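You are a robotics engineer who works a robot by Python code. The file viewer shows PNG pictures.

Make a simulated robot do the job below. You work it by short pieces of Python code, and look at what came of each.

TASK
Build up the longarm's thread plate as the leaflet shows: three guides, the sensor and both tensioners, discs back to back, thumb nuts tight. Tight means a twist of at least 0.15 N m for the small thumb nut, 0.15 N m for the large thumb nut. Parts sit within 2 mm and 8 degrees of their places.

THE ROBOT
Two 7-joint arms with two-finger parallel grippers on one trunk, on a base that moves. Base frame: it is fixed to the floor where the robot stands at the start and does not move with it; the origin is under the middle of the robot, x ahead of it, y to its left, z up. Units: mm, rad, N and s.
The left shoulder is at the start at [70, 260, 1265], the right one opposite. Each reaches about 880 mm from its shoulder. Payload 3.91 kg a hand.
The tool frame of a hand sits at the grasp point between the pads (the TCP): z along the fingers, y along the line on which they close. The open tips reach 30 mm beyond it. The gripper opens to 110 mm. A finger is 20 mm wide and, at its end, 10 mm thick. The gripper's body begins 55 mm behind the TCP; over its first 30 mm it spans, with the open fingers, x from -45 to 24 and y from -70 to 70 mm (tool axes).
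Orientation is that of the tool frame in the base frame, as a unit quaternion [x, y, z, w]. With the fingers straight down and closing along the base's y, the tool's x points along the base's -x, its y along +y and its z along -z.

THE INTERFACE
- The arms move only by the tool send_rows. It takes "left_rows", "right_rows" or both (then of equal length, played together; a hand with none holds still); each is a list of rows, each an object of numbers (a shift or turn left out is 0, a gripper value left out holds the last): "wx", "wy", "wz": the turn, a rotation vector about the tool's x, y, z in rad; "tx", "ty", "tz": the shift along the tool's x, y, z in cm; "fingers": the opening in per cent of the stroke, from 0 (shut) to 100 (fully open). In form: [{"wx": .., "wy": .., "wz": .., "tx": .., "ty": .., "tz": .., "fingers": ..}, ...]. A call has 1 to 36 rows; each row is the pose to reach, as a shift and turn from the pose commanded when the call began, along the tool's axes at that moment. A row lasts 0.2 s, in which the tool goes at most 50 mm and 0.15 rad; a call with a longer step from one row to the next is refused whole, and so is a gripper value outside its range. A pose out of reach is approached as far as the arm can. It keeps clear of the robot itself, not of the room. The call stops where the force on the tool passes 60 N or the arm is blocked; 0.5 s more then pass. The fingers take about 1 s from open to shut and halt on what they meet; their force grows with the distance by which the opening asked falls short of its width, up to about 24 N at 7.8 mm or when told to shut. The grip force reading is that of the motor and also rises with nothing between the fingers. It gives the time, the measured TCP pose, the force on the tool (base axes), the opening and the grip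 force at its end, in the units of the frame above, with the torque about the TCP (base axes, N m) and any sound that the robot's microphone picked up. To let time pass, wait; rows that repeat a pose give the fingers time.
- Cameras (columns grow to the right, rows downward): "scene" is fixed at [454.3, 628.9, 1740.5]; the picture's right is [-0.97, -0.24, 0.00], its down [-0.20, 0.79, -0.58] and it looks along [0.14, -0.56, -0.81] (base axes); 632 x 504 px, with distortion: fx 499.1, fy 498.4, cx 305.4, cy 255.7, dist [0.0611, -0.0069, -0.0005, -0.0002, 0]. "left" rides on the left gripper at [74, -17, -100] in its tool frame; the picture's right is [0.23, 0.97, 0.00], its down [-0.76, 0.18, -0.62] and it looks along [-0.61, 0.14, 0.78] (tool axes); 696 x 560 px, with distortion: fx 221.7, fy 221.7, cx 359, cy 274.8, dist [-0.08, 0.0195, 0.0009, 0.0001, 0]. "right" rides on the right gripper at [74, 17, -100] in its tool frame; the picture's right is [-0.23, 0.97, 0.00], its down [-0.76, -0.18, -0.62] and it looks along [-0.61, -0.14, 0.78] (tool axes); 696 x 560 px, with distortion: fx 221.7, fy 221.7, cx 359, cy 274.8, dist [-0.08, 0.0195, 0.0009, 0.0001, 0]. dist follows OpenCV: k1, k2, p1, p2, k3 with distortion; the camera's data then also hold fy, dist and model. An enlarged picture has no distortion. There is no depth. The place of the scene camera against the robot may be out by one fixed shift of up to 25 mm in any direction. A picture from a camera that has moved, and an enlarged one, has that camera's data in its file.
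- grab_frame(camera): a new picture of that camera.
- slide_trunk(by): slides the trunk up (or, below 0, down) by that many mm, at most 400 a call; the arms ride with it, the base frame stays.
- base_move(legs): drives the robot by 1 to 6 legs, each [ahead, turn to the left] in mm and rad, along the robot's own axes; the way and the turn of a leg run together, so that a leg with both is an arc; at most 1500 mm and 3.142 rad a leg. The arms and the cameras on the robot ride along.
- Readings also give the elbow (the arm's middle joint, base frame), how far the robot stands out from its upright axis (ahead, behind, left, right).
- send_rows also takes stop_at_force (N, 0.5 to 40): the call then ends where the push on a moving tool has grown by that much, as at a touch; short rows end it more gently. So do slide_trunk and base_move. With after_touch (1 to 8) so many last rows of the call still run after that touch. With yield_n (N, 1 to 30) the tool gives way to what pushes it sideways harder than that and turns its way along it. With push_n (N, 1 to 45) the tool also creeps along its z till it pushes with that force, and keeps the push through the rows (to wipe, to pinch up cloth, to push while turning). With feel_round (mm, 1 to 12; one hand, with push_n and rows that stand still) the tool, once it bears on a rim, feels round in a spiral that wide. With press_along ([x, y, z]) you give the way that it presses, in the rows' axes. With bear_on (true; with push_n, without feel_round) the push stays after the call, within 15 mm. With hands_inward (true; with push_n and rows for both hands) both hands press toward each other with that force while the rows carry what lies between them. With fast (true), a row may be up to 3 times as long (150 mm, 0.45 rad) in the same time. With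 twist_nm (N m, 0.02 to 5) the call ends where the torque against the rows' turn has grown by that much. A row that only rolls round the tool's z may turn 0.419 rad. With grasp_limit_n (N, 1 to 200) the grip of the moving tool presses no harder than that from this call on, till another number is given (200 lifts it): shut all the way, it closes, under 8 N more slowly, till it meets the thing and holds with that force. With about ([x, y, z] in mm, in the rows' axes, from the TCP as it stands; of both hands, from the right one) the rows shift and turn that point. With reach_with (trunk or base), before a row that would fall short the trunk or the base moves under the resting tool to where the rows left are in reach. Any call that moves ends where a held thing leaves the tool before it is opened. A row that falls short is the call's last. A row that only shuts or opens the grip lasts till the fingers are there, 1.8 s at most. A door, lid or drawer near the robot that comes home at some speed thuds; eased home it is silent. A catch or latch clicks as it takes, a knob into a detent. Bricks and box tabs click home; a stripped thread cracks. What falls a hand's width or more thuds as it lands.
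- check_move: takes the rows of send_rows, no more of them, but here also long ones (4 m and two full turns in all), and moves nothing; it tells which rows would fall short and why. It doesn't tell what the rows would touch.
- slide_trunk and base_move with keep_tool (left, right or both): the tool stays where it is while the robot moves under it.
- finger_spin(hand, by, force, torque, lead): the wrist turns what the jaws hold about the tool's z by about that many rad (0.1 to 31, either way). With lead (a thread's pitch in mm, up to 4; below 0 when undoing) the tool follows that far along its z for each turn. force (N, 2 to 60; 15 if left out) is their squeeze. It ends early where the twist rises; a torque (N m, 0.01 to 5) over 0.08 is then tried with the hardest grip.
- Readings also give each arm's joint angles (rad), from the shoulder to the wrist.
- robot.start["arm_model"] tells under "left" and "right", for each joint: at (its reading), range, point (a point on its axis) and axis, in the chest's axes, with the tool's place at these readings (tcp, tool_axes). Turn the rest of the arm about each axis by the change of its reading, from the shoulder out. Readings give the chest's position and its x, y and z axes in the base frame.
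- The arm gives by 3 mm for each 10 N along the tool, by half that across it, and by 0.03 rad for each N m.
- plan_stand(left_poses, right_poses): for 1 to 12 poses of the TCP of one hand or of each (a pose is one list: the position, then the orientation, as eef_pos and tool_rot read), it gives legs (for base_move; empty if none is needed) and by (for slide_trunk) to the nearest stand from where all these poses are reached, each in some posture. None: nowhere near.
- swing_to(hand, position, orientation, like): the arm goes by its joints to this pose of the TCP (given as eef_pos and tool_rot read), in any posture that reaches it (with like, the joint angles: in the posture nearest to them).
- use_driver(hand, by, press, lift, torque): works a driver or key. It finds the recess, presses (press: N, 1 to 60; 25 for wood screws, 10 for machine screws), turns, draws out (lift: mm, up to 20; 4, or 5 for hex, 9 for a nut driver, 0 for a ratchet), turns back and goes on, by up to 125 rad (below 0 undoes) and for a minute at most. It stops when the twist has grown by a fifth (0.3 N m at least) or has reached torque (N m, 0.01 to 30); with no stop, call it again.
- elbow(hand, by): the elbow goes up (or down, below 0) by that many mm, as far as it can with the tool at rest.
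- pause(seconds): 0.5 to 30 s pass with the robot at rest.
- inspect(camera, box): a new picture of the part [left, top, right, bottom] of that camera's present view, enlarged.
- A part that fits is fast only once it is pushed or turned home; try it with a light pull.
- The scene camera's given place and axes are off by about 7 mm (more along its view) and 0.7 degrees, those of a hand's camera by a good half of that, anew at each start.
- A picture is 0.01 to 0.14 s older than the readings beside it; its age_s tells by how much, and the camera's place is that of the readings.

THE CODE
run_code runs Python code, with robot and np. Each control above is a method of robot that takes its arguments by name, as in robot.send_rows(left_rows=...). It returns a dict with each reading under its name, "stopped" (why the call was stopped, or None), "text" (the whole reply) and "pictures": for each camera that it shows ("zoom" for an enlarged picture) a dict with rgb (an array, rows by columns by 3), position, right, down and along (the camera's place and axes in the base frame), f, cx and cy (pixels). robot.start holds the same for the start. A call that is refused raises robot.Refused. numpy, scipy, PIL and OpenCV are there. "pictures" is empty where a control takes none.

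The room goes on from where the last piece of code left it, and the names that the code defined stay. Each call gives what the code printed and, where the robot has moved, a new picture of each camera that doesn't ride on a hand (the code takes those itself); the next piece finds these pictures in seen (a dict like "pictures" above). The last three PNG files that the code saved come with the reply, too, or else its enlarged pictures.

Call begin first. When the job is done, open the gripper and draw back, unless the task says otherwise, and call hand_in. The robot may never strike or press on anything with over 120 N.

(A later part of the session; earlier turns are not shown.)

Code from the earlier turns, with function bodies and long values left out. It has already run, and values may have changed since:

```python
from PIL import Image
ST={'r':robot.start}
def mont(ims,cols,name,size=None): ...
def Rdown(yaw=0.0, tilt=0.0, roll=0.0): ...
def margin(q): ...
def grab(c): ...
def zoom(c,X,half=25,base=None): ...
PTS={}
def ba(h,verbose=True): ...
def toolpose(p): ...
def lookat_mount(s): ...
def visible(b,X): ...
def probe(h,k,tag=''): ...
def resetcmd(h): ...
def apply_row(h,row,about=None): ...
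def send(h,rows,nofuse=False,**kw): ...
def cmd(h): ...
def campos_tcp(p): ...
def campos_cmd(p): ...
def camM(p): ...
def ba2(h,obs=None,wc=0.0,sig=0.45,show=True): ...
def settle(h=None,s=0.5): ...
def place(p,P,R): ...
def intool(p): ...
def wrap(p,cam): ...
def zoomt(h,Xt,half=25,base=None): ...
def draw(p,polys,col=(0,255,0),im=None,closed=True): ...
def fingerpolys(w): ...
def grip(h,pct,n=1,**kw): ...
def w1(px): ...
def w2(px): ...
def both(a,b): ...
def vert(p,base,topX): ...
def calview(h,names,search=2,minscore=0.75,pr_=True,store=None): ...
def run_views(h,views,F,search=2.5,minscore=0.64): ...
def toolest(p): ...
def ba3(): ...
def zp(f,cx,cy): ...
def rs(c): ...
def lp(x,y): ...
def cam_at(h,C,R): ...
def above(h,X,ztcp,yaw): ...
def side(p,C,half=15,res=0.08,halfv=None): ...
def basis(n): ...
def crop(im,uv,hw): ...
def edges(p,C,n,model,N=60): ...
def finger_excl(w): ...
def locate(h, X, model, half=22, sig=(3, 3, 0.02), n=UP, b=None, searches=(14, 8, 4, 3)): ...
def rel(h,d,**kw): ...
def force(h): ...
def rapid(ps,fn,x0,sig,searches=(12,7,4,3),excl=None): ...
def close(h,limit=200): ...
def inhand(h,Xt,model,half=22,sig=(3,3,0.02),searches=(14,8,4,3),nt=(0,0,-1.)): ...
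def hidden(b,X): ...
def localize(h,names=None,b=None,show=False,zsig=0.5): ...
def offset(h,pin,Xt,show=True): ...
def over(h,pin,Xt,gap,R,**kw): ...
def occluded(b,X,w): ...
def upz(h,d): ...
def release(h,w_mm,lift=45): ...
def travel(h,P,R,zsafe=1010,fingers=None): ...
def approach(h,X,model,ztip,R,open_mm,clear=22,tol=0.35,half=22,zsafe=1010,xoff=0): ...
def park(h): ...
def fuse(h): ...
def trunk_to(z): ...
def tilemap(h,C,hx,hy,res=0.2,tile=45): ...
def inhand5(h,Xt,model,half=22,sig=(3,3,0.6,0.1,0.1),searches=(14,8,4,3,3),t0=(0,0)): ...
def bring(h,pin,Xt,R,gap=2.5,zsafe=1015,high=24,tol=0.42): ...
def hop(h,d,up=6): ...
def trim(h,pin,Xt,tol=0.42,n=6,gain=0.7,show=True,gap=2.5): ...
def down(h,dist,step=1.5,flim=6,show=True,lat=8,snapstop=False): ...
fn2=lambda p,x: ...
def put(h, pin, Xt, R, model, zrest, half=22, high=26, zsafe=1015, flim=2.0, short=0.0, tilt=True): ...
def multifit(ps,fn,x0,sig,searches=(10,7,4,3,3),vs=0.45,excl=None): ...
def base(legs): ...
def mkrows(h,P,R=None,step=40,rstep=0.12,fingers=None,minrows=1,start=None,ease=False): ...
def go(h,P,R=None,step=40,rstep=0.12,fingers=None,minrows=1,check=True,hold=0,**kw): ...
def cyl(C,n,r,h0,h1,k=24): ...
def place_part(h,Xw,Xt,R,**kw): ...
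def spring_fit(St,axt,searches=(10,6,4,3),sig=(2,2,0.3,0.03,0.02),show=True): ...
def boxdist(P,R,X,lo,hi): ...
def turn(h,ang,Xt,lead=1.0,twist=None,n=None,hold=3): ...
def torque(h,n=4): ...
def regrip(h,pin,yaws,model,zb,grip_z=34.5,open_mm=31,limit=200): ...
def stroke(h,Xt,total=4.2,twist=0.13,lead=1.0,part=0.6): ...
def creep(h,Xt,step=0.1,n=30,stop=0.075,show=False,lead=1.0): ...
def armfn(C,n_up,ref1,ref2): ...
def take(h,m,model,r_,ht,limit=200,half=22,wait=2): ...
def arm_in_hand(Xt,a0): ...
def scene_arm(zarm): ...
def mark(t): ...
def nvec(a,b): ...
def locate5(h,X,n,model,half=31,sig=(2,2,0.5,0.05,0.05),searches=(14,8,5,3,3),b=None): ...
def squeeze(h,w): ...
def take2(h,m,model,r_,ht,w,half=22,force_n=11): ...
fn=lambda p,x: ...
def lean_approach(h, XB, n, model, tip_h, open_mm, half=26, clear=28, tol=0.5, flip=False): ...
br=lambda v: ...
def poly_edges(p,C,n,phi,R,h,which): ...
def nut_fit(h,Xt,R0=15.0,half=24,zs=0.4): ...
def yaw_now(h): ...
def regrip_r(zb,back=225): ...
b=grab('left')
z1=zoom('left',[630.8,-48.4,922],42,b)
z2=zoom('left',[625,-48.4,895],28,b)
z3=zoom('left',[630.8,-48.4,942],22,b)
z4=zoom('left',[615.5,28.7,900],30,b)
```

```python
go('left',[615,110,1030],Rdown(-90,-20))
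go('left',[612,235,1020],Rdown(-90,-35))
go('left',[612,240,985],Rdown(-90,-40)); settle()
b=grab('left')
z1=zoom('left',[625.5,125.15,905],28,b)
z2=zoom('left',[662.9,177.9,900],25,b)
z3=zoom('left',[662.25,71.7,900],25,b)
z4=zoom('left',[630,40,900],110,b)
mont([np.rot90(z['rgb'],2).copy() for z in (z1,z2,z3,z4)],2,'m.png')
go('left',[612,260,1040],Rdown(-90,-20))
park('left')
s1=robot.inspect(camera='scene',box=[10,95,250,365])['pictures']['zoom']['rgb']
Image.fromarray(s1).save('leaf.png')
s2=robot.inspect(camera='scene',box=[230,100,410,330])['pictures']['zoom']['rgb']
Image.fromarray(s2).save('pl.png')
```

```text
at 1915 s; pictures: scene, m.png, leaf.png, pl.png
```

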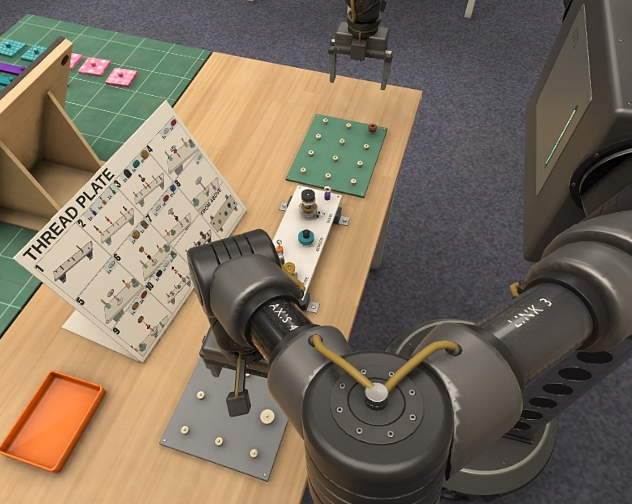

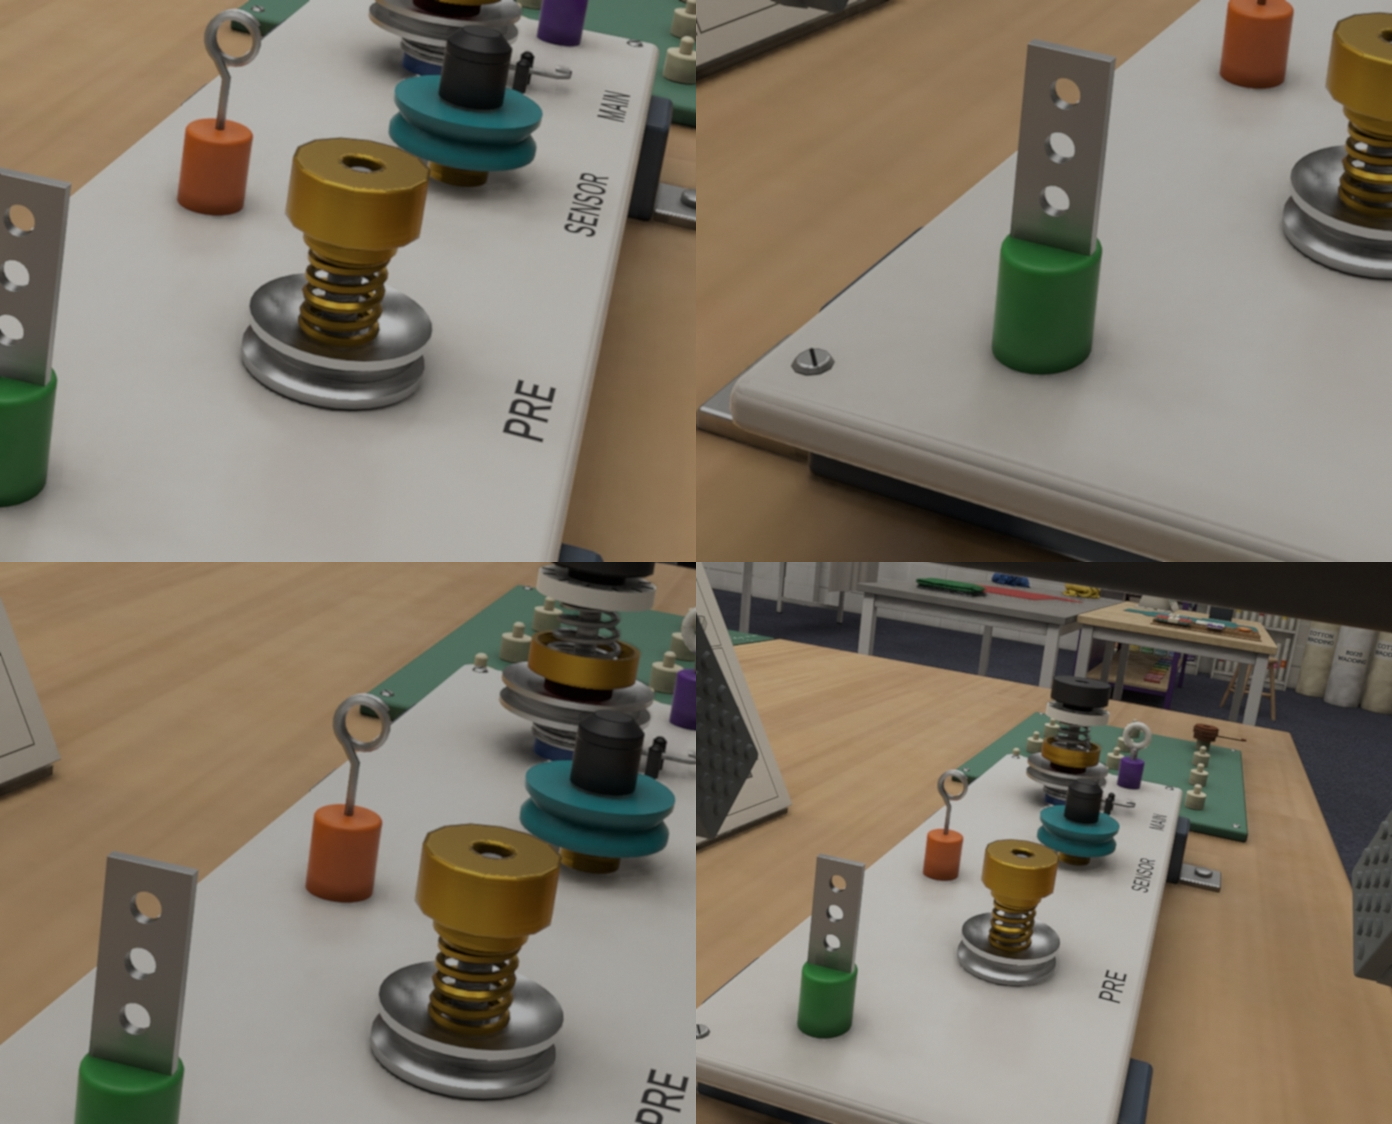

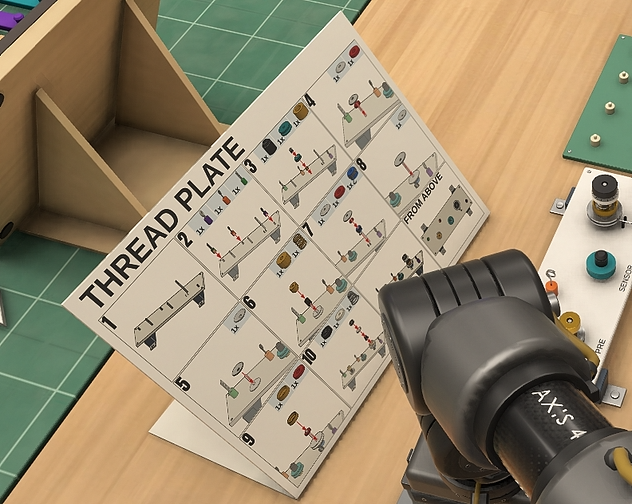

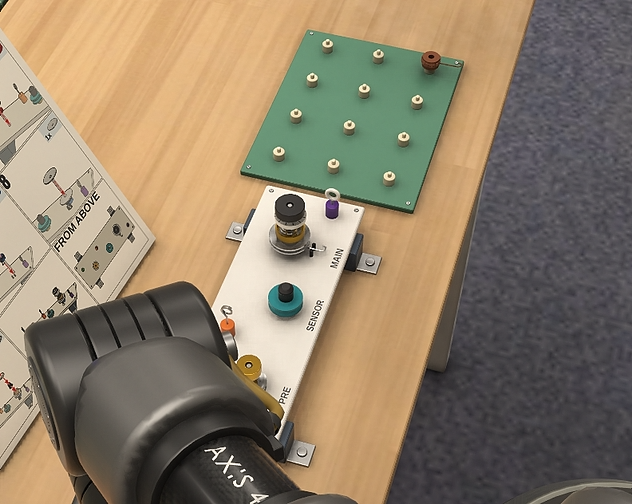

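```python
travel('right',[600,-70,1040],Rdown(90),zsafe=1040); settle()
b=grab('right')
z1=zoom('right',[615,-48,895],40,b)
z2=zoom('right',[599.35,-102.6,905],25,b)
z3=zoom('right',[630,40,895],110,b)
mont([z1['rgb'],z2['rgb'],z3['rgb'],b['rgb']],2,'m.png')
park('right')
go('left',[520,430,1120],Rdown(-90)); go('right',[520,-430,1120],Rdown(90))
r=robot.pause(seconds=2); print(r['text'])
s2=robot.inspect(camera='scene',box=[200,150,390,340])['pictures']['zoom']['rgb']
Image.fromarray(s2).save('pl.png')
```

```text
t: 1925.1
left_eef_pos: [521.2, 430.2, 1119.0]
left_tool_rot: [0.708, 0.707, -0.001, 0.001]
left_wrist_force: [0.3, -0.3, -0.3]
left_mean force: [0.02, -0.01, -0.03]
left_wrist_torque: [-0.02, -0.01, 0.0]
left_grip_width: 110.0
left_finger_force: 0.1
left_joint angles: [2.21, 1.129, -2.19, 2.18, -1.398, 0.195, 0.986]
left_elbow: [347.2, 588.2, 1420.3]
right_eef_pos: [519.4, -429.8, 1119.8]
right_tool_rot: [-0.706, 0.708, 0.0, 0.002]
right_wrist_force: [0.0, -0.3, -0.1]
right_mean force: [0.03, -0.03, -0.05]
right_wrist_torque: [0.01, 0.01, -0.02]
right_grip_width: 109.6
right_finger_force: 0.1
right_joint angles: [2.211, 1.127, -2.189, 2.18, -1.398, 0.195, 0.986]
right_elbow: [351.3, -590.3, 1418.7]
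trunk travel left (down, up): [-833.0, 107.0]
robot x, y, heading: [120.7, -2.3, -0.002]
stands out: [470.0, 284.0, 670.0, 670.0]
chest position: [121.1, -0.1, 1322.5]
chest axes: [[1.0, -0.0015, -0.0001], [0.0015, 1.0, 0.0], [0.0001, 0.0, 1.0]]
at 1925 s; pictures: scene, m.png, pl.png
```

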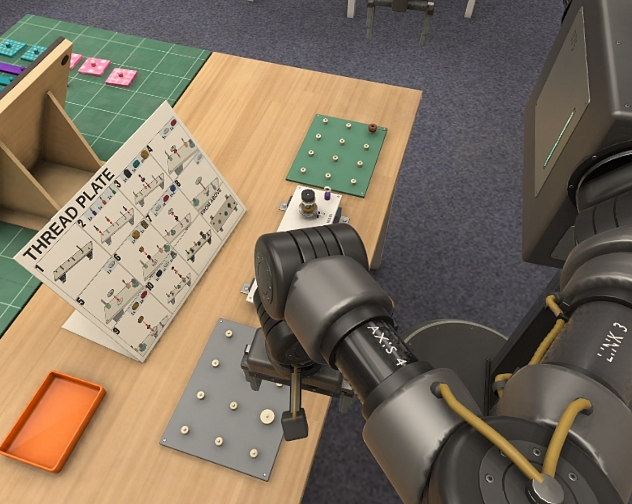

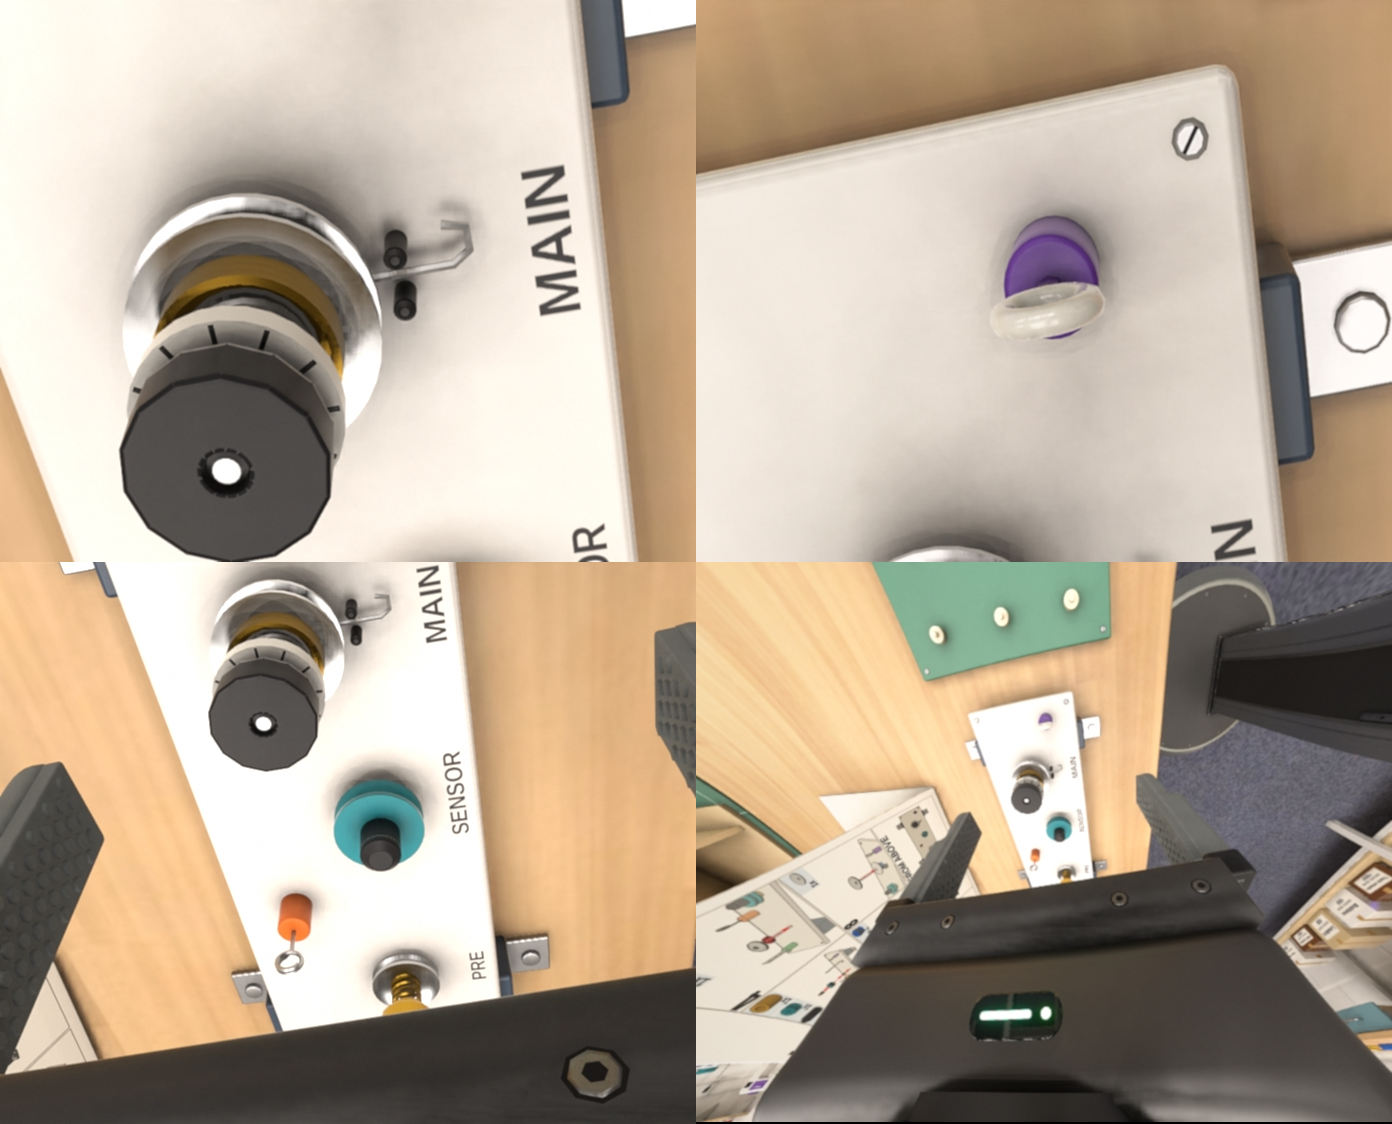

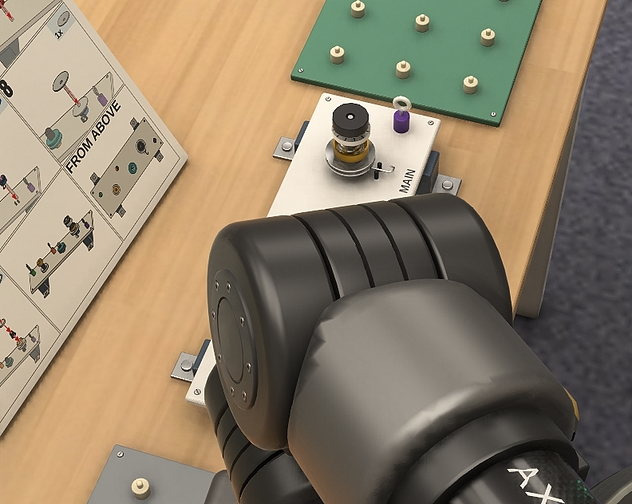

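Request:
hand_in()

```text
Handed in.
```

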